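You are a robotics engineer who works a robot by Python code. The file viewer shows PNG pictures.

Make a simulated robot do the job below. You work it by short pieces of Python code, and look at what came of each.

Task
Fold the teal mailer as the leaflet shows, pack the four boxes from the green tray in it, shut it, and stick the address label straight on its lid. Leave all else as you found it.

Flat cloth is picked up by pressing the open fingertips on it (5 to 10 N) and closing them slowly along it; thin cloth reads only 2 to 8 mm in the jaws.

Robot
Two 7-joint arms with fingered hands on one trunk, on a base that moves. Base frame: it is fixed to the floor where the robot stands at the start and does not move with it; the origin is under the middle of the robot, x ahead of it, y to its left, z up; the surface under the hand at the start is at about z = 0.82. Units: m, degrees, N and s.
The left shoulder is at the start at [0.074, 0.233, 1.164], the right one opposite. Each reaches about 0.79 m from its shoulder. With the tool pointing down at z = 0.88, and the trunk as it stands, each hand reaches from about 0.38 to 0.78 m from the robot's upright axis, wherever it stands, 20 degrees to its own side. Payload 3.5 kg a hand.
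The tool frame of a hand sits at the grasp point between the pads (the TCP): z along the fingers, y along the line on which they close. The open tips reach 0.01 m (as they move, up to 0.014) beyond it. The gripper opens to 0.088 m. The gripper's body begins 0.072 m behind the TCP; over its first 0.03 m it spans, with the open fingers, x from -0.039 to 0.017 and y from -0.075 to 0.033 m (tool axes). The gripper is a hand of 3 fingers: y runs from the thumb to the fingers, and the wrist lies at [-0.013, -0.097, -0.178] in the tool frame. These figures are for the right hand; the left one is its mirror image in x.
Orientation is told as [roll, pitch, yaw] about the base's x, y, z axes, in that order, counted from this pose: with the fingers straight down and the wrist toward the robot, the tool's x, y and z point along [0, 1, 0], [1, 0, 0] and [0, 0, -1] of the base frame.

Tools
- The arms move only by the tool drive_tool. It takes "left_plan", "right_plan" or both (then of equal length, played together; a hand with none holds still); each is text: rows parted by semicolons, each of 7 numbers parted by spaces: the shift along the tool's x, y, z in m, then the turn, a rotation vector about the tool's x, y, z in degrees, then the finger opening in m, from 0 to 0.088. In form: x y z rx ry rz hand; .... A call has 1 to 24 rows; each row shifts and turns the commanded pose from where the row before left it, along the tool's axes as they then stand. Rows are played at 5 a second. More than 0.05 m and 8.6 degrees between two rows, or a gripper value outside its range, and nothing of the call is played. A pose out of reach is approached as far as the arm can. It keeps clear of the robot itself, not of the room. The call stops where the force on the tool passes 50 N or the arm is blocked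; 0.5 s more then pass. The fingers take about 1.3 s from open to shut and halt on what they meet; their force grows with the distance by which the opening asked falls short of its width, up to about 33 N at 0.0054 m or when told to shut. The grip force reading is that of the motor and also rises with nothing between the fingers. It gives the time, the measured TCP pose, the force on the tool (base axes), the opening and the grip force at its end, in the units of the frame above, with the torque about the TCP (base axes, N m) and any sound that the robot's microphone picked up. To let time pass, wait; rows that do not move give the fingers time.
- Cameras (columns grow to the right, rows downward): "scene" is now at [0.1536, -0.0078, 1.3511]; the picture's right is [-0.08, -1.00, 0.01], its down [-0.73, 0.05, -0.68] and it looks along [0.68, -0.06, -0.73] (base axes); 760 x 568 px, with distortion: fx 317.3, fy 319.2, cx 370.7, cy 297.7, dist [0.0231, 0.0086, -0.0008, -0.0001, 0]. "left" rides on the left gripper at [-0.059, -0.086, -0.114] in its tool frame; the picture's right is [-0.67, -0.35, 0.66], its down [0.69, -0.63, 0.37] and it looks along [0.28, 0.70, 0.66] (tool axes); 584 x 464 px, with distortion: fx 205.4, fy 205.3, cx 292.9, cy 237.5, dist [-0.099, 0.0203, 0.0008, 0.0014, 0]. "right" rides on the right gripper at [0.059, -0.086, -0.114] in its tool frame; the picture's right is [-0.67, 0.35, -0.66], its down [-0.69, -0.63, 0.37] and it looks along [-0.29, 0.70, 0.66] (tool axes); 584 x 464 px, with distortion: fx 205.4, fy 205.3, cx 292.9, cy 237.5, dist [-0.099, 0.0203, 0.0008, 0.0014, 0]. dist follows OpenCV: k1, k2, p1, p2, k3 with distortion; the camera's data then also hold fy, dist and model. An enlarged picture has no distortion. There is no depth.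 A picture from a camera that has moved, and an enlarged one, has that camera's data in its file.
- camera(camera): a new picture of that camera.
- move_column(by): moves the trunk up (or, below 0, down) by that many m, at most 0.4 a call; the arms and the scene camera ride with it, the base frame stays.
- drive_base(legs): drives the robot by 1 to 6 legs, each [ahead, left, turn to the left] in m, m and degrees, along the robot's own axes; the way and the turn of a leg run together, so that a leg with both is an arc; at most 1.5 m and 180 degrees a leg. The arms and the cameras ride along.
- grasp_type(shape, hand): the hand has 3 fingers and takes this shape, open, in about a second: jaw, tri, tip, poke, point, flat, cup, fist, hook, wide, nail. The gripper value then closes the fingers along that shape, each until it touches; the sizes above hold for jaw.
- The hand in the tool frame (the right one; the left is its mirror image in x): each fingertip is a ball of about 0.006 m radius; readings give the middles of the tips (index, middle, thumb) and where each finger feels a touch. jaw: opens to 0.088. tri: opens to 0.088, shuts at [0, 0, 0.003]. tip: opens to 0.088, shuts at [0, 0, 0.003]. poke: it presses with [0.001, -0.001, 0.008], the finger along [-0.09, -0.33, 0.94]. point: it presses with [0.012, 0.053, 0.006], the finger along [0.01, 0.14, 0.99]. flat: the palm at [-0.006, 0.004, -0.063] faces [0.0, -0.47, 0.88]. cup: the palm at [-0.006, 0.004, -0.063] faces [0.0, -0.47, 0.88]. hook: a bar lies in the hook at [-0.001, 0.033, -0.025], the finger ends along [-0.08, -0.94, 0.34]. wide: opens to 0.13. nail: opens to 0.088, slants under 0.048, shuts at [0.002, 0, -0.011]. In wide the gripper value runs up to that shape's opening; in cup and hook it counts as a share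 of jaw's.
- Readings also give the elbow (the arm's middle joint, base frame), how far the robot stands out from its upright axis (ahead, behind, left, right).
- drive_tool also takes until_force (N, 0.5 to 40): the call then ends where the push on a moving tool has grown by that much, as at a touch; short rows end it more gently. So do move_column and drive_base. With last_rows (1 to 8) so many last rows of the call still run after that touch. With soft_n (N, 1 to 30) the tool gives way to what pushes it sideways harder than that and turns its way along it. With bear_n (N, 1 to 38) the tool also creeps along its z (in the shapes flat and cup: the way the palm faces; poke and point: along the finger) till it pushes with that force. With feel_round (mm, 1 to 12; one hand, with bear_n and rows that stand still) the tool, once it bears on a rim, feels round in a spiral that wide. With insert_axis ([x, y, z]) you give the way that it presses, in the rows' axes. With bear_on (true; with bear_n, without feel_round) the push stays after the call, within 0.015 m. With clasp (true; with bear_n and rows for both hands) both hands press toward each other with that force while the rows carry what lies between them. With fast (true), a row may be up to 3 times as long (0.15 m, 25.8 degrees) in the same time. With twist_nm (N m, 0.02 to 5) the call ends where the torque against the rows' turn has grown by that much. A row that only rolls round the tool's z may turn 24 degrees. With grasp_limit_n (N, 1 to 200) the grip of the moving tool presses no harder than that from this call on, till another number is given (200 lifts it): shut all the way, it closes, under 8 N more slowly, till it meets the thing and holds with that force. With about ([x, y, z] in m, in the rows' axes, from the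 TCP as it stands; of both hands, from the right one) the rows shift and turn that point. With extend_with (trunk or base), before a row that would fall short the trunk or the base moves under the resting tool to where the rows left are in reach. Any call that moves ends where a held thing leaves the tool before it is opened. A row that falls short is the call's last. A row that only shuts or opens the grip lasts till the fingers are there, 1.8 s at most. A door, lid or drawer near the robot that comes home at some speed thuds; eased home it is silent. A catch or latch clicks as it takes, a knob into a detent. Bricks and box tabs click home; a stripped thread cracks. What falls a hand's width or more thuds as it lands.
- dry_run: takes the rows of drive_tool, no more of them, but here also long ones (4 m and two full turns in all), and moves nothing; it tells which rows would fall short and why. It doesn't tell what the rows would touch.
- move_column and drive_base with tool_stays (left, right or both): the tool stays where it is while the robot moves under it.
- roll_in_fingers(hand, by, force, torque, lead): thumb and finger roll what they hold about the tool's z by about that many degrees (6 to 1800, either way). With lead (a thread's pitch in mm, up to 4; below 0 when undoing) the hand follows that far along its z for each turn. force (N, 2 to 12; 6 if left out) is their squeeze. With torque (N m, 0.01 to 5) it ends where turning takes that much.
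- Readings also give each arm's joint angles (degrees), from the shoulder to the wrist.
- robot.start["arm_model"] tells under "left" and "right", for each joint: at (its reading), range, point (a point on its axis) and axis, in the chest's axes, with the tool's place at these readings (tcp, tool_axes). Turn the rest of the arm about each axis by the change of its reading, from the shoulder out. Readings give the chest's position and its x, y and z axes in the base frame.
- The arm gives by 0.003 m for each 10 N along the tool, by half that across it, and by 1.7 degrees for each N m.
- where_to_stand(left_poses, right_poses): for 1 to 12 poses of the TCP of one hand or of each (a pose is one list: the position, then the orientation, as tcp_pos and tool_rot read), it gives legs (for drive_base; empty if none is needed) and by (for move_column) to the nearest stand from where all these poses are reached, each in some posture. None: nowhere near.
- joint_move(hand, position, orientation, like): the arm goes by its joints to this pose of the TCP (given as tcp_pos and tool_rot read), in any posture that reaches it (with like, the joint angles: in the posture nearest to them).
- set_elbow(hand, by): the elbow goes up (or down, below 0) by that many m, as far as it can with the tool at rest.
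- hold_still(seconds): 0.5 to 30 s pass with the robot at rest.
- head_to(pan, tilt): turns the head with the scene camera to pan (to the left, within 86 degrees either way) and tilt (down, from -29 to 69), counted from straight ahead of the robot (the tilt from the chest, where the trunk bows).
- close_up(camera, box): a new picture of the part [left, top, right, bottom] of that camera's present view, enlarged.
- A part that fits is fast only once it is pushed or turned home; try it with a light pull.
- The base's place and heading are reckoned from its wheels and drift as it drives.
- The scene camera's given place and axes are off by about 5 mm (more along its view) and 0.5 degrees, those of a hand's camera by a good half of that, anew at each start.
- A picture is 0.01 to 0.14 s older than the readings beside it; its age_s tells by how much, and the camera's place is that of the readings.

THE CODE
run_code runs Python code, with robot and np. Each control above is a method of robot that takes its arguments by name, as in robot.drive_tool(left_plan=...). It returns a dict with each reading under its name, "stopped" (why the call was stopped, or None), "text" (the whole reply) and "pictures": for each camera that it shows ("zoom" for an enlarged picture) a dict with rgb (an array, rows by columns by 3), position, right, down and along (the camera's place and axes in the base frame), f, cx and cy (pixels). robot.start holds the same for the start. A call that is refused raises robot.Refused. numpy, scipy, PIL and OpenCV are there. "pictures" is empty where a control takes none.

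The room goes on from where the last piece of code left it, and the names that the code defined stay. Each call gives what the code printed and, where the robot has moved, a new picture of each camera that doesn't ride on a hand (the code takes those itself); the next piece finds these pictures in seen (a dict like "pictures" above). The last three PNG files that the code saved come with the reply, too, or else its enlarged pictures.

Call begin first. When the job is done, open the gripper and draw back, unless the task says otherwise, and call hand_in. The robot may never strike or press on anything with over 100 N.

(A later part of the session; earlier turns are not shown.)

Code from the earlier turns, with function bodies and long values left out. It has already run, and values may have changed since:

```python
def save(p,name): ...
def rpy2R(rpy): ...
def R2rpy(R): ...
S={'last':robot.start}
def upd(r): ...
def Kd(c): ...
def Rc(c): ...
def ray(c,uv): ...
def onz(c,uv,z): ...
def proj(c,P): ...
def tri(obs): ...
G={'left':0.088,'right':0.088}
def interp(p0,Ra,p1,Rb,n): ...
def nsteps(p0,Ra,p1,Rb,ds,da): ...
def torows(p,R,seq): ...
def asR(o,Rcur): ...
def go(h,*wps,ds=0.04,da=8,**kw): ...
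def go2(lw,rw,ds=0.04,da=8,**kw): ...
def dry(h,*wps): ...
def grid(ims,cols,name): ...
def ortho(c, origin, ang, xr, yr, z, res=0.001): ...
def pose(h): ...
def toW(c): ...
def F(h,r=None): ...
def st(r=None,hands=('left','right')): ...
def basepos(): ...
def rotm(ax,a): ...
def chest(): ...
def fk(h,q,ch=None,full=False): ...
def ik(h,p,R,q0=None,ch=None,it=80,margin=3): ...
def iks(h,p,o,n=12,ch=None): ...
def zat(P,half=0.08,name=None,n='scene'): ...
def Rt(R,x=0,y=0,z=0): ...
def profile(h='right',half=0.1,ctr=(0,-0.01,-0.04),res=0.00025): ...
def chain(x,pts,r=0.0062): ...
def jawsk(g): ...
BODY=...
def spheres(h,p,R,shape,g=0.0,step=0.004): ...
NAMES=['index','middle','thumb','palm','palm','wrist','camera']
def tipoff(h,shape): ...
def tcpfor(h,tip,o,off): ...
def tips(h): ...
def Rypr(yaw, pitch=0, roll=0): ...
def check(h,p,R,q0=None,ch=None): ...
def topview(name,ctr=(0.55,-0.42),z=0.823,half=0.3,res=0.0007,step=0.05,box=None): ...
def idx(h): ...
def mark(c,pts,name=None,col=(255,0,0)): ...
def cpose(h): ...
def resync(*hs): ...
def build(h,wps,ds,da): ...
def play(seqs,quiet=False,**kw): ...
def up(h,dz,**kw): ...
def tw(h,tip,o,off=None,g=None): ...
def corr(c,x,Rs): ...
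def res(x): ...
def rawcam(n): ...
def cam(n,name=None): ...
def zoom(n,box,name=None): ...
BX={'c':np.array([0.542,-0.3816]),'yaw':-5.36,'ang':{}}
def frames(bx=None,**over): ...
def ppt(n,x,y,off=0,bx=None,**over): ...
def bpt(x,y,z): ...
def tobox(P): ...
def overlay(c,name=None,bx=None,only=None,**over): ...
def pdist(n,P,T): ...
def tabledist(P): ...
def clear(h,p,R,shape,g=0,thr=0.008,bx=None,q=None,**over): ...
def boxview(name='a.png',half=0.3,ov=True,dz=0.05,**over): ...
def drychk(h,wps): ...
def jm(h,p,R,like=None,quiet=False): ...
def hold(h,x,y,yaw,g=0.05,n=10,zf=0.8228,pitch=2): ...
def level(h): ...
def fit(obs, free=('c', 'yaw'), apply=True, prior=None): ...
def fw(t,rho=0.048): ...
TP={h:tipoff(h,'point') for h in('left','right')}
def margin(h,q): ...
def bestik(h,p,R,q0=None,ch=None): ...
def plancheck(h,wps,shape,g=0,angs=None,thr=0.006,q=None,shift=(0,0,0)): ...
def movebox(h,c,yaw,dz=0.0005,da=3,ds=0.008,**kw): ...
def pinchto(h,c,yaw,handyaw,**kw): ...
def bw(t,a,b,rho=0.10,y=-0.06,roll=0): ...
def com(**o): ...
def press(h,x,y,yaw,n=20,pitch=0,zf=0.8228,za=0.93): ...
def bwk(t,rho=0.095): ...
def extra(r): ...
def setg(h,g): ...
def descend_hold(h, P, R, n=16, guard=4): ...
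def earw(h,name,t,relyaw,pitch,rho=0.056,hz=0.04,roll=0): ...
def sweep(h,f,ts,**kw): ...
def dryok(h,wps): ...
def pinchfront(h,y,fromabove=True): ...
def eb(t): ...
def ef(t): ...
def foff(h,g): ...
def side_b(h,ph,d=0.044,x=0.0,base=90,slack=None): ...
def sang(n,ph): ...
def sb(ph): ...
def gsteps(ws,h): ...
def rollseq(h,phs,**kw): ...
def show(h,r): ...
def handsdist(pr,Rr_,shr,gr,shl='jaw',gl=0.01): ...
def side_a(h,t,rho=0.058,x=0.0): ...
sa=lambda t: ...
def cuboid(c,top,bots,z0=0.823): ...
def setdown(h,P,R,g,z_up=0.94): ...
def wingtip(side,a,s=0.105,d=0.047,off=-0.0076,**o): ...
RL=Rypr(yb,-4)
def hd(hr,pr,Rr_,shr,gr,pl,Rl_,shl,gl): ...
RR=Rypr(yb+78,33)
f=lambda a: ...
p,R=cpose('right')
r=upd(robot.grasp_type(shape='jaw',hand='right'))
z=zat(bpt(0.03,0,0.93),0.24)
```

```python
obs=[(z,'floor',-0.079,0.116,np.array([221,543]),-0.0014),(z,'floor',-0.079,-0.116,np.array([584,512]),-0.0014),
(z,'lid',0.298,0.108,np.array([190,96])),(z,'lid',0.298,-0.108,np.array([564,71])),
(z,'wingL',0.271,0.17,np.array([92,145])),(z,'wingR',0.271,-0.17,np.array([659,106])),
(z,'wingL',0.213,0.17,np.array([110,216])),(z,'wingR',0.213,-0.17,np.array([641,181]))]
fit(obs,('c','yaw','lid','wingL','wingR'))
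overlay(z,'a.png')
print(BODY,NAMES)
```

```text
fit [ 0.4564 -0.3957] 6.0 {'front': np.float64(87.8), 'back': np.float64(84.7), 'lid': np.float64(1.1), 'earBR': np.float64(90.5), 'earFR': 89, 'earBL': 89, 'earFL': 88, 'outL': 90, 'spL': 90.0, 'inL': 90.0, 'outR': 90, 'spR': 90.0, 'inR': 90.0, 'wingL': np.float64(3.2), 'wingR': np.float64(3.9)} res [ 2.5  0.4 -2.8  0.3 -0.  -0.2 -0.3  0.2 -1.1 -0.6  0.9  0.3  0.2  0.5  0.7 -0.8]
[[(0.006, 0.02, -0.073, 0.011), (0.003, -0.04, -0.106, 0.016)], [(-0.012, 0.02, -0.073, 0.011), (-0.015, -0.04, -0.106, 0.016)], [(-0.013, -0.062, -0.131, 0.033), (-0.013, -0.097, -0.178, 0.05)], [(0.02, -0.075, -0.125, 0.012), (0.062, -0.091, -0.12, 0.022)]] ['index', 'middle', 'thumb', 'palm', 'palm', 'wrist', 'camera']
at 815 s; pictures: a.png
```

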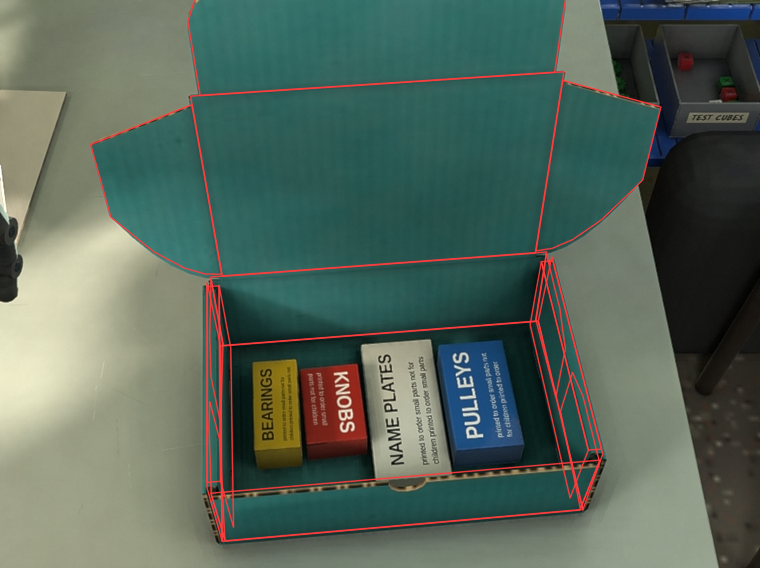

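```python
from scipy.optimize import brentq
def thumboff(g): return np.array([0,-0.0065-g/2*0.99,0.0025])
def mind(h,p,R,g,parts,panels,**ang):
    sp,lab=spheres(h,p,R,'jaw',g);T=frames(**ang);m=np.isin(lab,parts)
    return min((pdist(n,sp[m,:3],T)-sp[m,3]).min() for n in panels)
def wingpose(side,a,g=0.06,pitch=30,s=0.098,d=0.046,gapf=0.001,offt=-0.0078,**ang):
    h='right' if side=='R' else 'left';sg=1 if side=='R' else -1
    tip=wingtip(side,a,s,d,offt,**ang)
    Rl,tl=frames(**ang)['lid']
    def mk(yaw):
        R=Rypr(BX['yaw']+sg*yaw,pitch);return tip-R@thumboff(g),R
    def fn(yaw):
        p,R=mk(yaw);sp,lab=spheres(h,p,R,'jaw',g);m=(lab<2)
        Q=(sp[m,:3]-tl)@Rl;ins=np.abs(Q[:,1])<0.112
        if not ins.any(): return -1
        return (Q[ins,2]-sp[m,3][ins]-0.0014).min()-gapf
    ys=np.arange(20,150,1.0);v=np.array([fn(y) for y in ys]);i=np.where(v>0)[0][0]
    y=brentq(fn,ys[i-1],ys[i]);p,R=mk(y);return p,R,g,y
As=[0,15,30,45,60,75,90,105,112]
W=[wingpose('R',a) for a in As]
print([round(w[3]) for w in W])
plancheck('right',[w[:3] for w in W],'jaw',0.06,[{'wingR':a} for a in As],q=S['last']['right_joint angles'])
RH=Rypr(BX['yaw'],-3);PH=bpt(-0.078,0.05,0.828)
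plancheck('left',[(PH,RH)],'jaw',0.034,q=S['last']['left_joint angles'])
print([hd('',w[0],w[1],'jaw',0.06,PH,RH,'jaw',0.034) for w in W])
for uv in [(258,467),(302,466),(307,460),(366,454)]: print(tobox(onz(z,np.array(uv),0.823)))
```

```text
[115, 100, 89, 79, 70, 63, 59, 58, 59]
0 e0.037 [72, 20, -11, 20, 154, -152, -41] elb [ 0.34 -0.63  1.2 ] ['middle-lid 6', 'middle-tuck 3', 'thumb-wingR 0']
1 e0.000 [69, 21, -7, 22, 139, -131, -51] elb [ 0.33 -0.66  1.15] ['middle-lid 1', 'middle-tuck 2', 'thumb-wingR 0']
2 e0.000 [54, 24, -6, 53, 132, -114, -41] elb [ 0.29 -0.7   1.08] ['middle-lid 1', 'middle-tuck 2', 'thumb-wingR 0']
3 e0.000 [46, 24, -5, 69, 122, -102, -35] elb [ 0.26 -0.71  1.05] ['middle-lid 1', 'middle-tuck 2', 'thumb-wingR 0']
4 e0.000 [40, 24, -4, 80, 112, -92, -30] elb [ 0.24 -0.72  1.03] ['middle-lid 1', 'middle-tuck 3', 'thumb-wingR 1']
5 e0.000 [36, 22, -4, 88, 103, -85, -24] elb [ 0.22 -0.71  1.01] ['middle-lid 1', 'middle-tuck 3', 'thumb-wingR 1']
6 e0.000 [34, 21, -5, 92, 96, -82, -20] elb [ 0.21 -0.71  1.  ] ['middle-lid 1', 'middle-tuck 3', 'thumb-wingR 1']
7 e0.000 [34, 20, -6, 93, 94, -81, -19] elb [ 0.21 -0.7   1.  ] ['middle-lid 1', 'middle-tuck 3', 'thumb-wingR 1']
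8 e0.000 [35, 19, -7, 92, 94, -81, -19] elb [ 0.21 -0.7   1.  ] ['middle-lid 1', 'middle-tuck 3', 'thumb-wingR 1']
0 e0.000 [51, 27, -78, 107, 51, -108, 131] elb [ 0.26 -0.07  1.05] ['index-floor -5', 'middle-floor -5', 'thumb-front 5', 'palm-front 6', 'thumb-table 1', 'index-table -2', 'middle-table -2']
[(np.float64(0.21), 'index', 'palm'), (np.float64(0.209), 'index', 'palm'), (np.float64(0.206), 'index', 'palm'), (np.float64(0.204), 'index', 'palm'), (np.float64(0.201), 'index', 'palm'), (np.float64(0.197), 'index', 'palm'), (np.float64(0.183), 'camera', 'camera'), (np.float64(0.173), 'camera', 'camera'), (np.float64(0.171), 'camera', 'camera')]
[-0.0268  0.0928  0.823 ]
[-0.0289  0.0633  0.823 ]
[-0.0246  0.0597  0.823 ]
[-0.0238  0.0197  0.823 ]
at 815 s; pictures: none, as the robot has not moved
```

```python
for pitch in [30,20]:
    As=[-3,15,45,75,110]
    W=[wingpose('R',a,pitch=pitch,g=0.058) for a in As]
    print([round(w[3]) for w in W])
    for sh in [(0,0,-0.08),(0.03,0,-0.08)]:
        print(pitch,sh)
        plancheck('right',[w[:3] for w in W],'jaw',0.058,[{'wingR':a} for a in As],q=S['last']['right_joint angles'],shift=sh)
print({k:v for k,v in S['last'].items() if 'stand' in k or 'ahead' in k})
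```

```text
[119, 100, 78, 62, 58]
30 (0, 0, -0.08)
0 e0.032 [78, 23, -6, 22, 161, -161, -27] elb [ 0.34 -0.64  1.16] ['middle-tuck 4', 'thumb-wingR 0']
1 e0.000 [70, 22, 2, 36, 142, -141, -29] elb [ 0.33 -0.67  1.08] ['middle-lid 1', 'middle-tuck 2', 'thumb-wingR 0']
2 e0.000 [51, 20, 7, 74, 121, -116, -18] elb [ 0.28 -0.69  0.99] ['middle-lid 1', 'middle-tuck 2', 'thumb-wingR 0']
3 e0.000 [43, 16, 7, 93, 102, -104, -8] elb [ 0.25 -0.68  0.95] ['middle-lid 1', 'middle-tuck 3', 'thumb-wingR 1']
4 e0.000 [42, 12, 5, 98, 93, -100, -4] elb [ 0.24 -0.66  0.94] ['middle-lid 1', 'middle-tuck 3', 'thumb-wingR 1']
30 (0.03, 0, -0.08)
0 e0.007 [91, 24, -129, 11, -43, 156, -2] elb [ 0.37 -0.63  1.14] ['middle-tuck 4', 'thumb-wingR 0']
1 e0.000 [104, 43, -134, 55, -1, 100, 31] elb [ 0.35 -0.71  1.24] ['middle-lid 1', 'middle-tuck 2', 'thumb-wingR 0']
2 e0.000 [113, 55, -137, 85, 23, 62, 40] elb [ 0.31 -0.76  1.29] ['middle-lid 1', 'middle-tuck 2', 'thumb-wingR 0']
3 e0.000 [115, 63, -132, 102, 46, 33, 38] elb [ 0.29 -0.79  1.29] ['middle-lid 1', 'middle-tuck 3', 'thumb-wingR 1']
4 e0.000 [111, 64, -123, 107, 59, 20, 32] elb [ 0.29 -0.79  1.28] ['middle-lid 1', 'middle-tuck 3', 'thumb-wingR 1']
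[118, 100, 80, 65, 62]
20 (0, 0, -0.08)
0 e0.020 [80, 22, -12, 24, 156, -159, -30] elb [ 0.34 -0.62  1.16] ['middle-tuck 3', 'thumb-wingR -1']
1 e0.000 [69, 23, -5, 43, 138, -137, -27] elb [ 0.32 -0.67  1.07] ['middle-lid 1', 'middle-tuck 2', 'thumb-wingR -1']
2 e0.000 [55, 24, -2, 73, 120, -117, -15] elb [ 0.29 -0.7   1.01] ['middle-lid 1', 'middle-tuck 3', 'thumb-wingR 0']
3 e0.000 [48, 22, -2, 89, 105, -107, -3] elb [ 0.27 -0.7   0.98] ['middle-lid 1', 'middle-tuck 3', 'thumb-wingR 0']
4 e0.000 [47, 19, -4, 93, 97, -103, 1] elb [ 0.26 -0.68  0.97] ['middle-lid 1', 'middle-tuck 3', 'thumb-wingR 1']
20 (0.03, 0, -0.08)
0 e0.000 [101, 29, -137, 30, -25, 128, 14] elb [ 0.37 -0.65  1.2 ] ['middle-tuck 3', 'thumb-wingR -1']
1 e0.000 [110, 42, -137, 60, -3, 90, 37] elb [ 0.35 -0.7   1.26] ['middle-lid 1', 'middle-tuck 2', 'thumb-wingR -1']
2 e0.000 [118, 51, -140, 84, 17, 58, 49] elb [ 0.32 -0.73  1.3 ] ['middle-lid 1', 'middle-tuck 3', 'thumb-wingR 0']
3 e0.000 [121, 56, -138, 99, 33, 33, 54] elb [ 0.3  -0.75  1.32] ['middle-lid 1', 'middle-tuck 3', 'thumb-wingR 0']
4 e0.000 [121, 56, -133, 103, 41, 23, 54] elb [ 0.3  -0.75  1.32] ['middle-lid 1', 'middle-tuck 3', 'thumb-wingR 1']
{'stands out': [0.548, 0.245, 0.553, 0.526]}
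at 815 s; pictures: none, as the robot has not moved
```

```python
def wingpose(side,a,g=0.06,pitch=30,roll=0,s=0.098,d=0.046,gapf=0.001,gapt=0.0,**ang):
    h='right' if side=='R' else 'left';sg=1 if side=='R' else -1
    Rl,tl=frames(**ang)['lid'];offt=-0.0078
    for it in range(4):
        tip=wingtip(side,a,s,d,offt,**ang)
        def mk(yaw):
            R=Rypr(BX['yaw']+sg*yaw,pitch,-sg*roll);return tip-R@thumboff(g),R
        def fn(yaw):
            p,R=mk(yaw);sp,lab=spheres(h,p,R,'jaw',g);m=(lab<2)
            Q=(sp[m,:3]-tl)@Rl;ins=np.abs(Q[:,1])<0.112
            if not ins.any(): return -1
            return (Q[ins,2]-sp[m,3][ins]-0.0014).min()-gapf
        ys=np.arange(20,160,2.0);v=np.array([fn(y) for y in ys]);i=np.where(v>0)[0][0]
        y=brentq(fn,ys[i-1],ys[i]);p,R=mk(y)
        dd=mind(h,p,R,g,[2],['wing'+side],**{'wing'+side:a},**ang);offt+=dd-gapt
    return p,R,g,y,offt
for pitch,roll in [(25,15),(25,25)]:
    As=[-3,15,45,75,110]
    W=[wingpose('R',a,pitch=pitch,roll=roll,g=0.058,s=0.102) for a in As]
    print([(round(w[3]),round(w[4],4)) for w in W])
    for sh in [(0,0,0),(0.0,0,-0.06)]:
        print(pitch,roll,sh)
        plancheck('right',[w[:3] for w in W],'jaw',0.058,[{'wingR':a} for a in As],q=S['last']['right_joint angles'],shift=sh)
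```

```text
[(112, np.float64(-0.014)), (97, np.float64(-0.0131)), (74, np.float64(-0.0111)), (57, np.float64(-0.0078)), (53, np.float64(-0.0072))]
25 15 (0, 0, 0)
0 e0.003 [84, 24, -117, 11, -31, 124, 7] elb [ 0.34 -0.64  1.19] ['middle-lid 1', 'thumb-wingR 0']
1 e0.000 [94, 43, -124, 55, -2, 81, 24] elb [ 0.32 -0.72  1.27] ['middle-lid 1', 'thumb-wingR 0']
2 e0.000 [97, 57, -120, 86, 22, 37, 34] elb [ 0.29 -0.78  1.3 ] ['middle-lid 1', 'middle-tuck 6', 'thumb-wingR 0']
3 e0.000 [83, 64, -96, 103, 43, -1, 31] elb [ 0.27 -0.82  1.26] ['middle-lid 1', 'middle-tuck 5', 'thumb-wingR 0']
4 e0.000 [74, 61, -82, 106, 44, -16, 34] elb [ 0.27 -0.82  1.22] ['middle-lid 1', 'middle-tuck 5', 'thumb-wingR 0']
25 15 (0.0, 0, -0.06)
0 e0.000 [76, 26, -23, 25, 155, -135, -60] elb [ 0.33 -0.67  1.13] ['middle-lid 1', 'thumb-wingR 0']
1 e0.000 [60, 33, -20, 59, 141, -109, -52] elb [ 0.3  -0.73  1.07] ['middle-lid 1', 'thumb-wingR 0']
2 e0.000 [46, 39, -18, 88, 116, -80, -36] elb [ 0.25 -0.77  1.02] ['middle-lid 1', 'middle-tuck 6', 'thumb-wingR 0']
3 e0.000 [42, 40, -21, 104, 88, -66, -11] elb [ 0.23 -0.78  1.01] ['middle-lid 1', 'middle-tuck 5', 'thumb-wingR 0']
4 e0.000 [43, 38, -24, 107, 78, -66, 0] elb [ 0.24 -0.77  1.01] ['middle-lid 1', 'middle-tuck 5', 'thumb-wingR 0']
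[(112, np.float64(-0.0186)), (97, np.float64(-0.0178)), (73, np.float64(-0.0158)), (53, np.float64(-0.0122)), (48, np.float64(-0.0073))]
25 25 (0, 0, 0)
0 e0.000 [66, 25, -16, 32, 143, -125, -77] elb [ 0.32 -0.68  1.14] ['middle-lid 1', 'thumb-wingR -0']
1 e0.000 [50, 29, -13, 62, 131, -103, -68] elb [ 0.27 -0.73  1.08] ['middle-lid 1', 'thumb-wingR -0']
2 e0.000 [36, 31, -13, 91, 103, -75, -50] elb [ 0.22 -0.75  1.03] ['middle-lid 1', 'thumb-wingR -0']
3 e0.000 [30, 28, -16, 107, 70, -66, -22] elb [ 0.19 -0.74  1.  ] ['middle-lid 1', 'thumb-wingR -0']
4 e0.000 [30, 23, -18, 109, 57, -68, -11] elb [ 0.19 -0.72  0.99] ['middle-lid 1', 'thumb-wingR 0']
25 25 (0.0, 0, -0.06)
0 e0.000 [67, 28, -17, 40, 149, -127, -66] elb [ 0.32 -0.69  1.09] ['middle-lid 1', 'thumb-wingR -0']
1 e0.000 [54, 32, -14, 66, 134, -104, -60] elb [ 0.28 -0.73  1.04] ['middle-lid 1', 'thumb-wingR -0']
2 e0.000 [42, 35, -13, 94, 106, -78, -41] elb [ 0.24 -0.77  1.  ] ['middle-lid 1', 'thumb-wingR -0']
3 e0.000 [37, 34, -17, 110, 74, -70, -11] elb [ 0.22 -0.76  0.98] ['middle-lid 1', 'thumb-wingR -0']
4 e0.000 [39, 30, -20, 113, 62, -74, 0] elb [ 0.23 -0.74  0.97] ['middle-lid 1', 'thumb-wingR 0']
at 815 s; pictures: none, as the robot has not moved
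```

```python
RH=Rypr(BX['yaw'],-3);PH=bpt(-0.078,0.05,0.828)
setg('left',0.034)
r=go('left',(PH+[0,0,0.14],RH),(PH+[0,0,0.085],RH),quiet=True);print(r['ok'])
descend_hold('left',PH,RH,n=16,guard=4)
st()
z=boxview('a.png',0.26,True,0.1)
```

```text
True
['left_touch: [[-0.0081, 0.0246, 0.0098], -, -]', "stopped in row 9 (left hand): the force on the tool changed by as much as was asked; the commanded pose now lies on the row's line, as far along as the tool got"]
['left_mean force: [0.81, 0.84, 13.61]', 'left_still pressing with: 16', 'left_touch: [[-0.0077, 0.0237, 0.0099], [0.0064, 0.0207, 0.0104], -]', 'right_mean force: [-0.01, 0.07, -0.13]']
left p [ 0.3742 -0.3549  0.8345] rot [0.  2.2 6. ] F [-0.2  1.9 18.6] gap 0.0312 gf 0.1 q [56, 28, -84, 108, 53, -107, 136]
[[-0.0555  0.0437  0.8301]
 [-0.0548  0.0585  0.831 ]
 [-0.1002  0.0487  0.8324]]
left p [ 0.3742 -0.3549  0.8345] rot [0.  2.2 6. ] F [-0.2  1.9 18.6] gap 0.0312 gf 0.1 q [56, 28, -84, 108, 53, -107, 136]
right p [ 0.5027 -0.672   1.0212] rot [ -0.1 -32.8  80.6] F [-0.1 -0.2  0.3] gap 0.0874 gf 0.0 q [36, 47, -6, 68, 148, -104, -44]
at 823 s; pictures: scene, a.png
```

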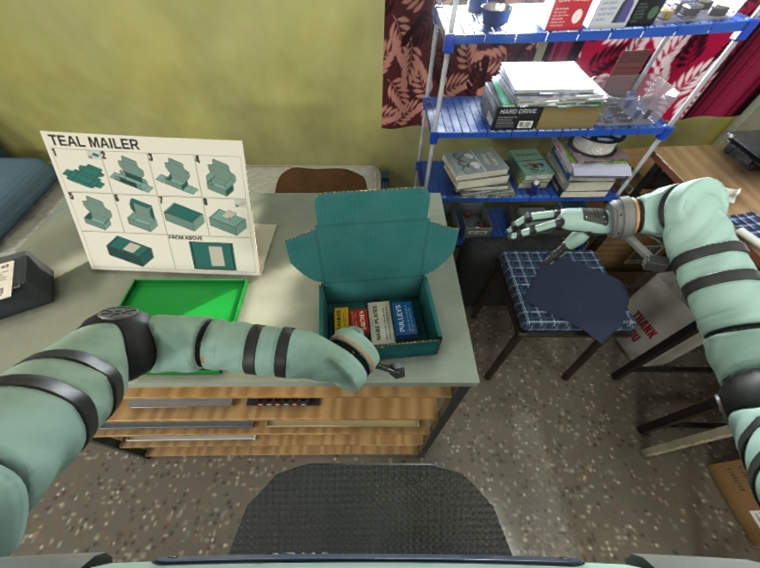

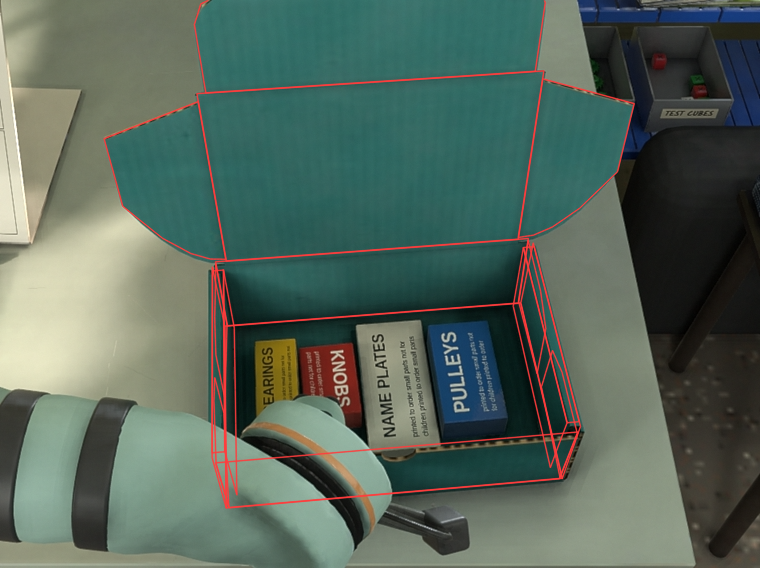

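```python
g=0.058
def rollof(a): return float(np.interp(a,[15,70],[23,10]))
def wp(side,a,**k): return wingpose(side,a,pitch=25,roll=rollof(a),g=g,s=0.102,**k)[:3]
W0=wp('R',-2,gapf=0.004)
sdir=frames()['lid'][0][:,0]
Wup=(W0[0]+sdir*0.05,W0[1],g)
Wpre=(Wup[0]+np.array([-0.05,-0.03,0.01]),W0[1],g)
plancheck('right',[Wpre,Wup,W0],'jaw',g,q=S['last']['right_joint angles'],thr=0.01)
print(dryok('right',[Wpre,Wup,W0]+[wp('R',a) for a in [15,45,75,110]]))
r=go('right',Wpre,quiet=True);print(r['ok'])
r=go('right',Wup,ds=0.015,until_force=3,quiet=True);print(r['ok'],r.get('right_touch'))
r=go('right',W0,ds=0.012,until_force=3,quiet=True);print(r['ok'],r.get('right_touch'))
st()
z=zat(W0[0],0.12);overlay(z,'a.png')
c=cam('right');overlay(c,'b.png',only=['lid','tuck','wingL','wingR'])
```

```text
0 e0.000 [57, 35, -17, 60, 155, -127, -57] elb [ 0.29 -0.74  1.12] []
1 e0.000 [71, 26, -18, 30, 150, -131, -69] elb [ 0.33 -0.68  1.17] ['middle-tuck 4']
2 e0.000 [70, 23, -18, 23, 146, -129, -78] elb [ 0.32 -0.67  1.16] ['middle-lid 4', 'thumb-wingR 5', 'middle-wingR 9']
True
True
True None
True None
left p [ 0.3739 -0.3546  0.8347] rot [-0.3  1.9  5.9] F [-2.5  0.3 19. ] gap 0.031 gf 0.0 q [56, 28, -84, 108, 53, -107, 136]
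right p [ 0.5623 -0.5138  1.0091] rot [-25.3 -22.9 129.5] F [-0.9 -0.6 -1. ] gap 0.0583 gf 0.0 q [68, 24, -18, 26, 146, -129, -76]
at 831 s; pictures: scene, a.png, b.png
```

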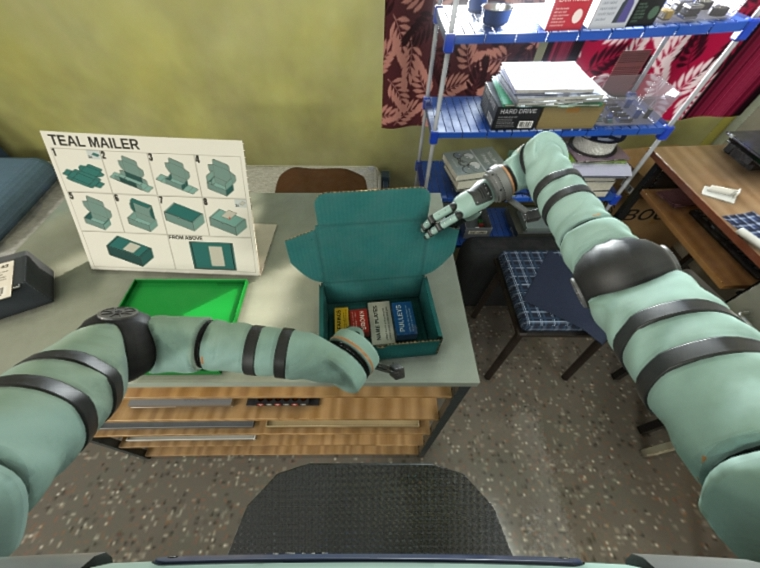

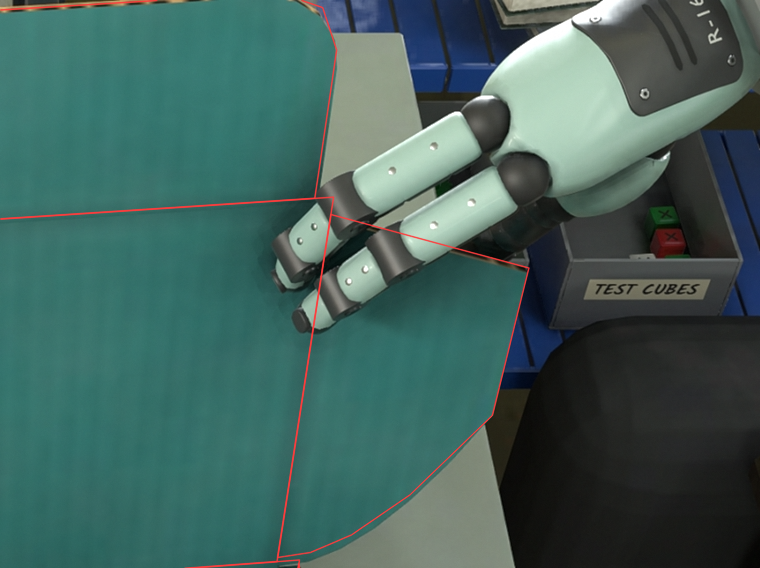

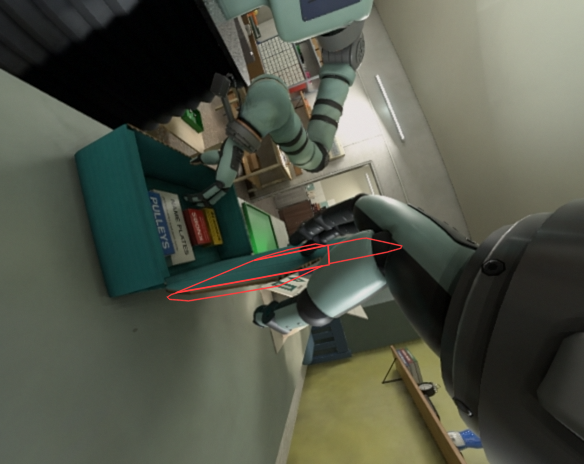

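```python
sweep('right',lambda a:wp('R',a),[8,18,30,45,60],until_force=8)
print(F('left'))
z=boxview('a.png',0.26,True,0.1,wingR=60)
c=cam('right');overlay(c,'b.png',only=['lid','tuck','wingL','wingR'],wingR=60)
```

```text
60 F [ 0.5 -2.1 -0.9] [None, None, [0.0034, -0.0313, 0.0028]] [ 0.0723 -0.0811  1.0206] [37, 33, -16, 93, 100, -73, -32]
[-1.4858  2.2028 15.9   ]
at 835 s; pictures: scene, a.png, b.png
```

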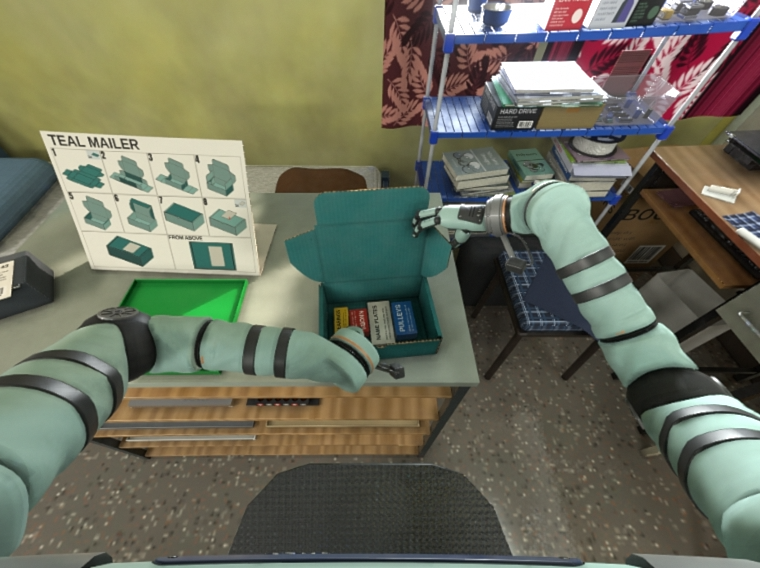

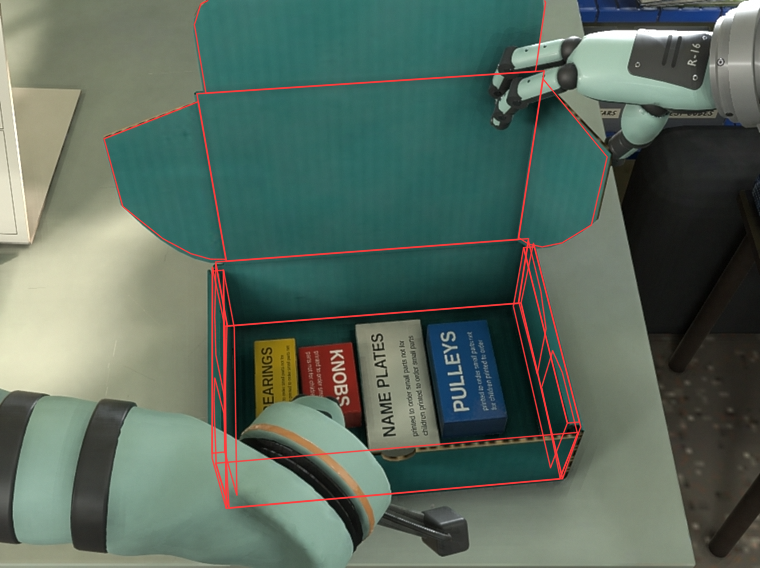

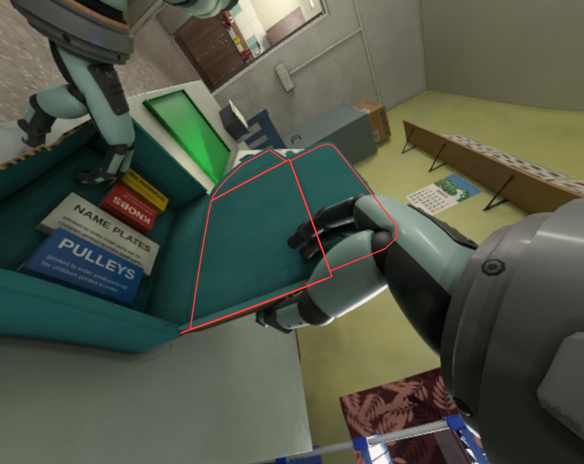

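```python
sweep('right',lambda a:wp('R',a),[75,90,100,108],until_force=8)
r=upd(robot.hold_still(seconds=1.0));print(r['right_mean force'])
z=boxview('a.png',0.26,True,0.1,wingR=108)
sweep('right',lambda a:wp('R',a),[90,70,50])
r=upd(robot.hold_still(seconds=0.6));print(r['right_mean force'])
z=boxview('b.png',0.26,True,0.1,wingR=68)
```

```text
108 F [ 1.  -2.7  0.2] [None, [-0.0131, 0.0418, 0.006], [0.0025, -0.0317, 0.0043]] [ 0.0747 -0.0434  1.0259] [36, 30, -20, 101, 82, -67, -13]
[-0.23, -2.28, -0.83]
50 F [-0.5  0.1 -0.6] None [ 0.0707 -0.0831  1.0229] [39, 34, -16, 88, 107, -76, -40]
[0.17, -0.05, -0.06]
at 840 s; pictures: scene, a.png, b.png
```

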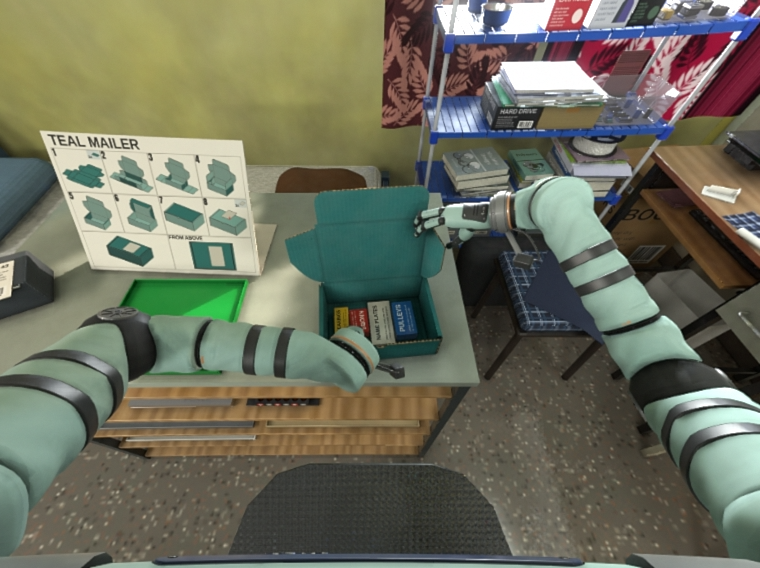

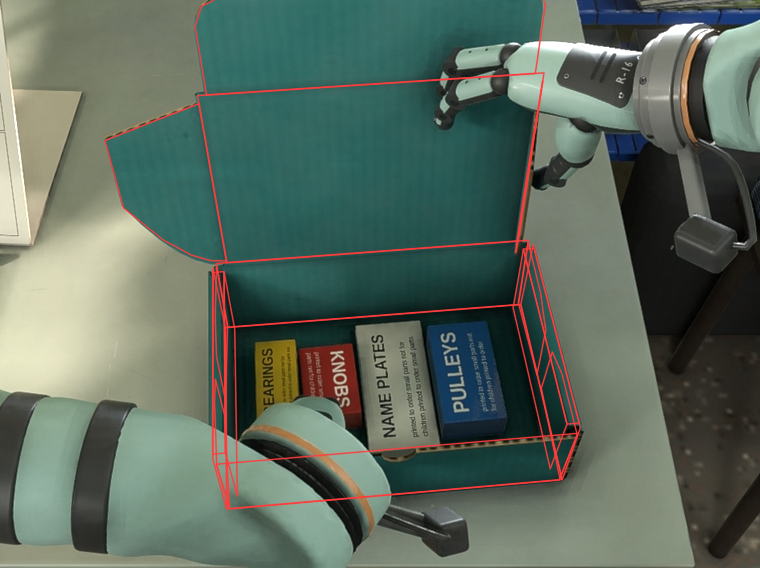

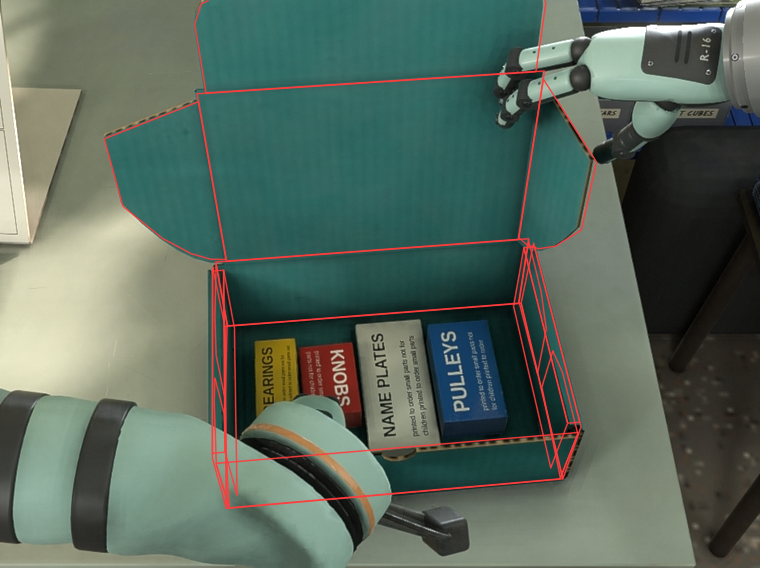

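```python
BX['ang']['wingR']=68
p,R=cpose('right')
r=go('right',(p+sdir*0.055+np.array([-0.005,-0.003,0]),R),ds=0.015,until_force=3,quiet=True);print(r['ok'],r.get('right_touch'))
r=go('right',([0.43,-0.56,1.08],Rypr(45,5),0.034),quiet=True);print(r['ok'])
resync('left')
r=up('left',0.09,ds=0.02,quiet=True);print(r['ok'],r.get('left_touch'))
r=go('left',([0.40,-0.22,1.02],Rypr(-40,10),g),quiet=True);print(r['ok'])
c=cam('scene')
b=onz(c,np.array([259,273]),0.822);print(b)
for zz in [1.06,1.09,1.12]: print(onz(c,np.array([243,139]),zz),onz(c,np.array([41,131]),zz))
print(onz(c,np.array([92,269]),0.822))
WL=[wp('L',-2,gapf=0.004)]+[wp('L',a) for a in [15,45,75,110]]
plancheck('left',WL,'jaw',g,[{'wingL':a} for a in [3,15,45,75,110]],q=S['last']['left_joint angles'])
sp,lab=spheres('left',WL[0][0],WL[0][1],'jaw',g)
for k in range(7): m=lab==k;i=np.argmax(sp[m,0]+sp[m,3]);print(NAMES[k],sp[m][i])
```

```text
True None
True
True None
True
[ 0.6147 -0.0932  0.822 ]
[ 0.8142 -0.0823  1.06  ] [0.8244 0.3723 1.06  ]
[ 0.7564 -0.1064  1.09  ] [0.7658 0.3123 1.09  ]
[ 0.6986 -0.1305  1.12  ] [0.7072 0.2523 1.12  ]
[0.6223 0.3286 0.822 ]
0 e0.000 [61, 45, -53, 62, 160, -84, -86] elb [0.28 0.   1.15] ['middle-lid 4', 'thumb-wingL 5']
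1 e0.000 [56, 53, -53, 82, 145, -56, -80] elb [0.25 0.05 1.15] ['middle-lid 1', 'thumb-wingL -0']
2 e0.000 [67, 64, -76, 102, 116, -16, -47] elb [0.24 0.07 1.21] ['middle-lid 1', 'thumb-wingL -1']
3 e0.000 [105, 56, -127, 109, 129, 26, -45] elb [ 0.29 -0.    1.34] ['middle-lid 1', 'middle-tuck 4', 'thumb-wingL -0']
4 e0.000 [110, 48, -131, 110, 138, 34, -50] elb [ 0.3  -0.04  1.35] ['middle-lid 1', 'middle-tuck 4', 'thumb-wingL 0']
index [ 0.5158 -0.287   1.0183  0.0062]
middle [ 0.528  -0.2917  1.0235  0.0062]
thumb [ 0.5498 -0.2311  0.9937  0.0062]
palm [ 0.5263 -0.1717  1.0805  0.016 ]
palm [ 0.5421 -0.1766  1.0876  0.016 ]
wrist [ 0.5493 -0.0929  1.1247  0.05  ]
camera [ 0.5222 -0.1288  1.0761  0.012 ]
at 848 s; pictures: scene
```

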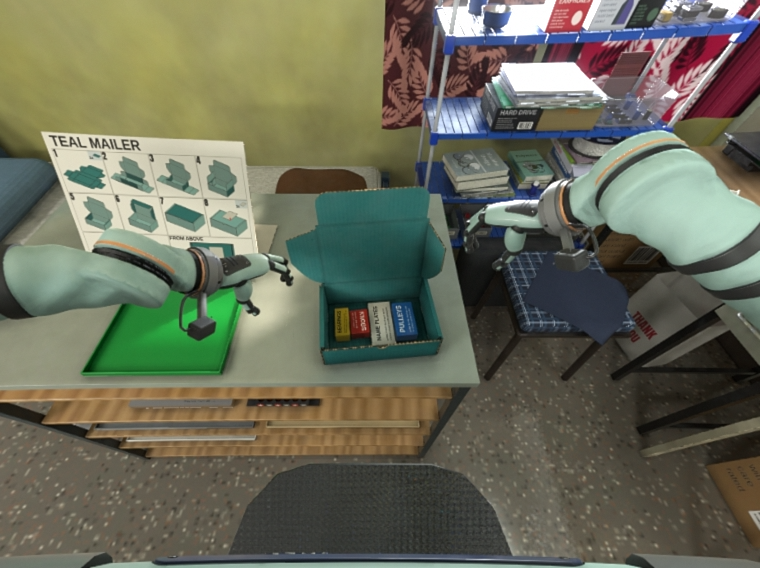

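```python
z=zat(bpt(0.03,0,0.93),0.24)
for uv in [(455,470),(522,463)]: print(tobox(onz(z,np.array(uv),0.823)))
overlay(z,'c.png')
PH=bpt(-0.078,-0.066,0.828);RH=Rypr(BX['yaw'],-3)
plancheck('right',[(PH,RH)],'jaw',0.034,q=S['last']['right_joint angles'])
setg('right',0.034)
r=go('right',(PH+[0,0,0.16],RH),(PH+[0,0,0.085],RH),quiet=True);print(r['ok'])
descend_hold('right',PH,RH,n=16,guard=4)
W0=wp('L',-2,gapf=0.004)
Wup=(W0[0]+sdir*0.05,W0[1],g)
Wpre=(Wup[0]+np.array([-0.05,0.03,0.01]),W0[1],g)
print(dryok('left',[Wpre,Wup,W0]+[wp('L',a) for a in [15,45,75,110]]))
r=go('left',Wpre,quiet=True);print(r['ok'])
z=boxview('a.png',0.26,True,0.1)
```

```text
[-0.0484 -0.0428  0.823 ]
[-0.0474 -0.0884  0.823 ]
0 e0.000 [26, 30, -52, 112, 36, -97, 88] elb [ 0.16 -0.74  0.99] ['index-floor -5', 'middle-floor -5', 'thumb-front 5', 'palm-front 6', 'thumb-table 1', 'index-table -2', 'middle-table -2']
True
['right_touch: [-, [-0.0084, 0.038, -0.0002], -]', "stopped in row 8 (right hand): the force on the tool changed by as much as was asked; the commanded pose now lies on the row's line, as far along as the tool got"]
Traceback (most recent call last):
  File "code134", line 8, in <module>
    descend_hold('right',PH,RH,n=16,guard=4)
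    ~~~~~~~~~~~~^^^^^^^^^^^^^^^^^^^^^^^^^^^^
  File "code50", line 13, in descend_hold
    assert dz<0.012,('early touch',dz,tobox(tips(h)))
           ^^^^^^^^
AssertionError: ('early touch', np.float64(0.02079999999999993), array([[-0.053 , -0.0622,  0.8441],
       [-0.0554, -0.0768,  0.8444],
       [-0.1012, -0.0669,  0.8477]]))
at 855 s; pictures: scene, c.png
```

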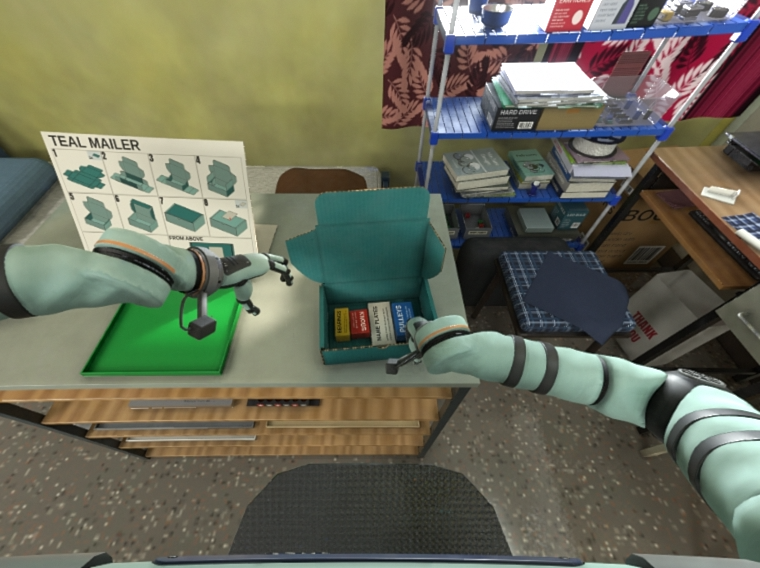

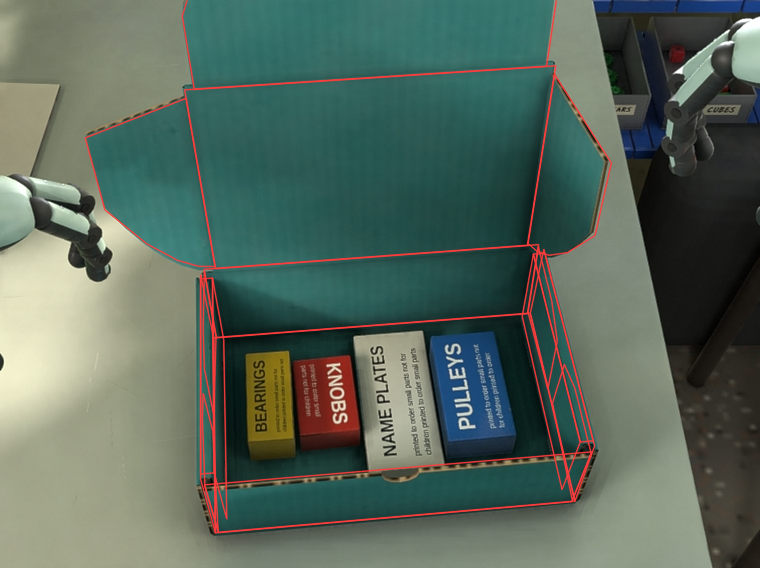

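```python
resync('right');up('right',0.015,quiet=True)
PH=bpt(-0.087,-0.066,0.828)
r=go('right',(PH+[0,0,0.036],RH),quiet=True);print(r.get('right_touch'))
descend_hold('right',PH,RH,n=16,guard=4)
W0=wp('L',-2,gapf=0.004)
Wup=(W0[0]+sdir*0.05,W0[1],g)
Wpre=(Wup[0]+np.array([-0.05,0.03,0.01]),W0[1],g)
print(dryok('left',[Wpre,Wup,W0]+[wp('L',a) for a in [15,45,75,110]]))
r=go('left',Wpre,quiet=True);print(r['ok'])
z=boxview('a.png',0.26,True,0.1)
```

```text
None
['right_touch: [[0.0084, 0.026, 0.0099], -, -]', "stopped in row 4 (right hand): the force on the tool changed by as much as was asked; the commanded pose now lies on the row's line, as far along as the tool got"]
['left_mean force: [0.08, -0.21, 0.08]', 'right_mean force: [1.41, -0.46, 13.69]', 'right_still pressing with: 16', 'right_touch: [[0.0083, 0.0247, 0.0101], [-0.0075, 0.0214, 0.0101], -]']
right p [ 0.3759 -0.4688  0.8326] rot [0.1 2.1 6.3] F [ 1.8 -0.5 17. ] gap 0.033 gf 0.1 q [36, 37, -65, 115, 40, -95, 102]
[[-0.0646 -0.0591  0.8287]
 [-0.0659 -0.0741  0.8289]
 [-0.1119 -0.0642  0.8311]]
True
True
at 863 s; pictures: scene, a.png
```

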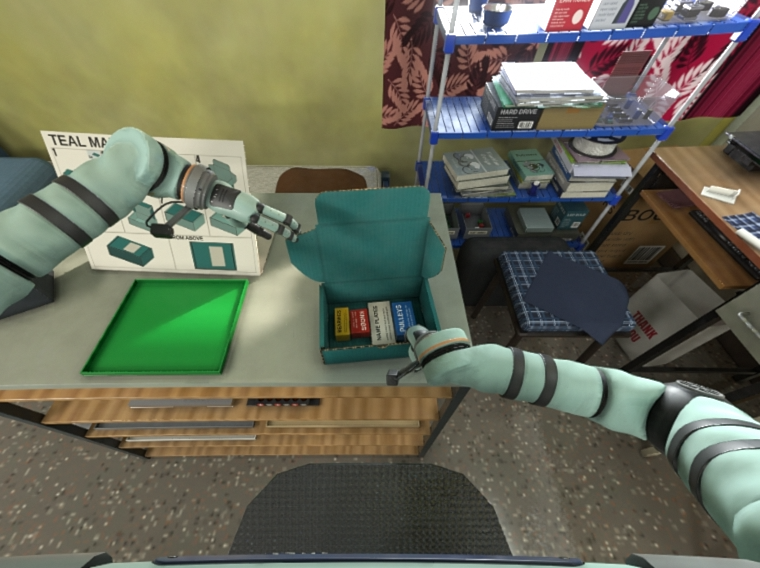

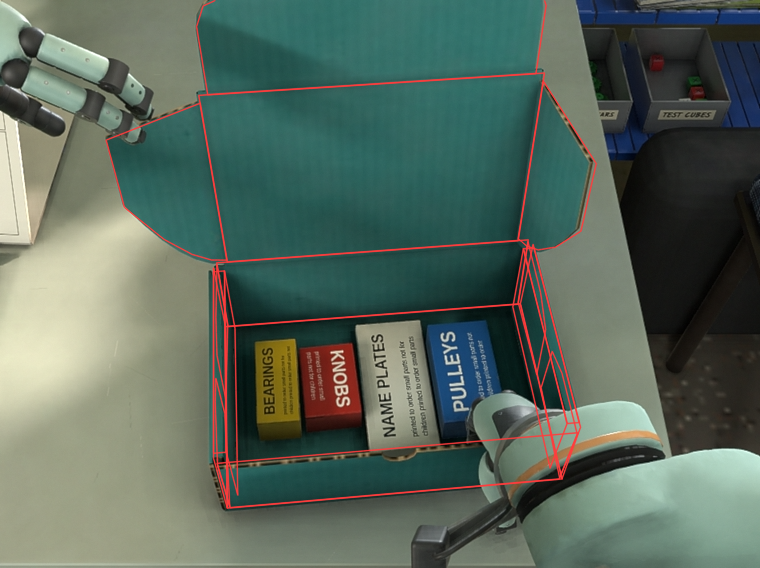

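```python
r=go('left',Wup,ds=0.015,until_force=3,quiet=True);print(r['ok'],r.get('left_touch'));assert r['ok']
r=go('left',W0,ds=0.012,until_force=3,quiet=True);print(r['ok'],r.get('left_touch'));assert r['ok']
c=cam('left');overlay(c,'c.png',only=['lid','tuck','wingL','wingR'])
sweep('left',lambda a:wp('L',a),[8,18,30,45,60],until_force=8)
z=boxview('a.png',0.26,True,0.1,wingL=60)
```

```text
True None
True None
60 F [-0.5  2.4 -0.1] [None, None, [-0.0064, -0.0336, -0.0221]] [0.0721 0.0768 1.0227] [44, 53, -43, 106, 80, -40, -7]
at 872 s; pictures: scene, c.png, a.png
```

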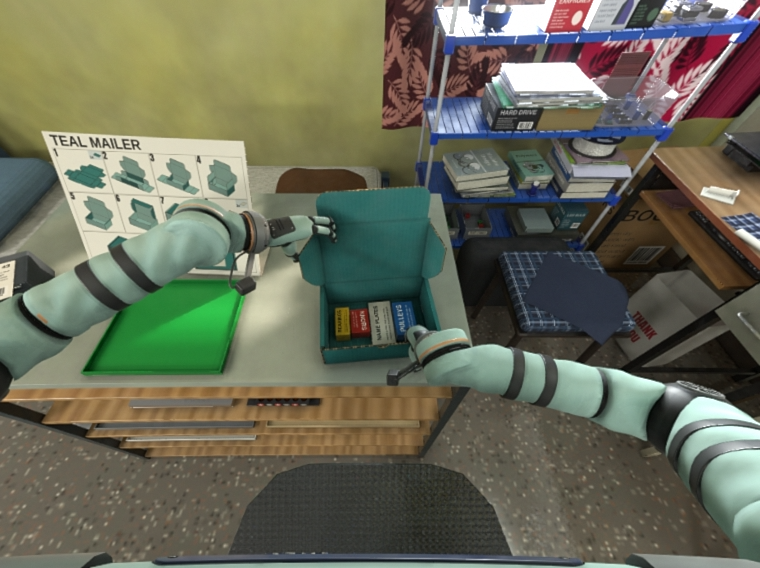

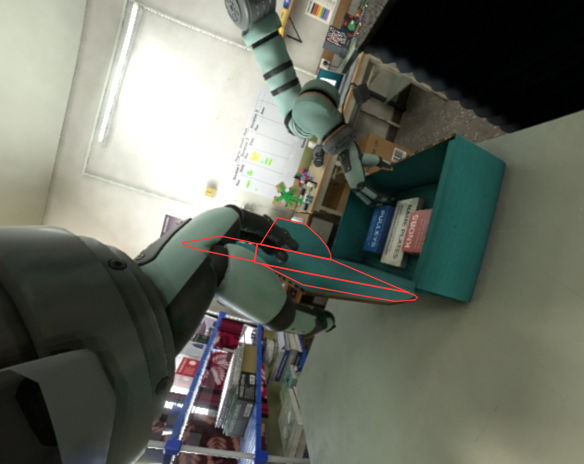

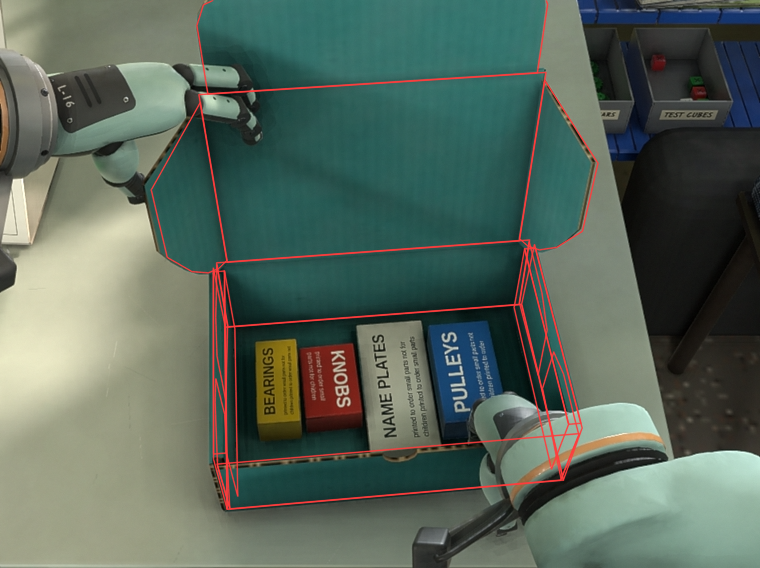

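```python
sweep('left',lambda a:wp('L',a),[75,90,100,110],until_force=8)
r=upd(robot.hold_still(seconds=1.0));print(r['left_mean force'])
z=boxview('a.png',0.26,True,0.1,wingL=108)
sweep('left',lambda a:wp('L',a),[90,70,50])
BX['ang']['wingL']=68
p,R=cpose('left')
r=go('left',(p+sdir*0.055+np.array([-0.005,0.003,0]),R),ds=0.015,until_force=3,quiet=True);print(r['ok'],r.get('left_touch'))
r=go('left',([0.43,-0.2,1.08],Rypr(-45,5)),quiet=True);print(r['ok'])
z=boxview('b.png',0.26,True,0.1)
```

```text
110 F [ 0.   1.5 -1. ] [None, [0.0125, 0.042, 0.006], [-0.0034, -0.0323, 0.0038]] [0.0751 0.0427 1.023 ] [42, 43, -40, 110, 57, -51, 20]
[0.21, 1.72, 0.02]
50 F [-0.1  0.5 -0.8] None [0.073  0.0833 1.021 ] [46, 55, -46, 103, 92, -37, -23]
True None
True
at 882 s; pictures: scene, a.png, b.png
```

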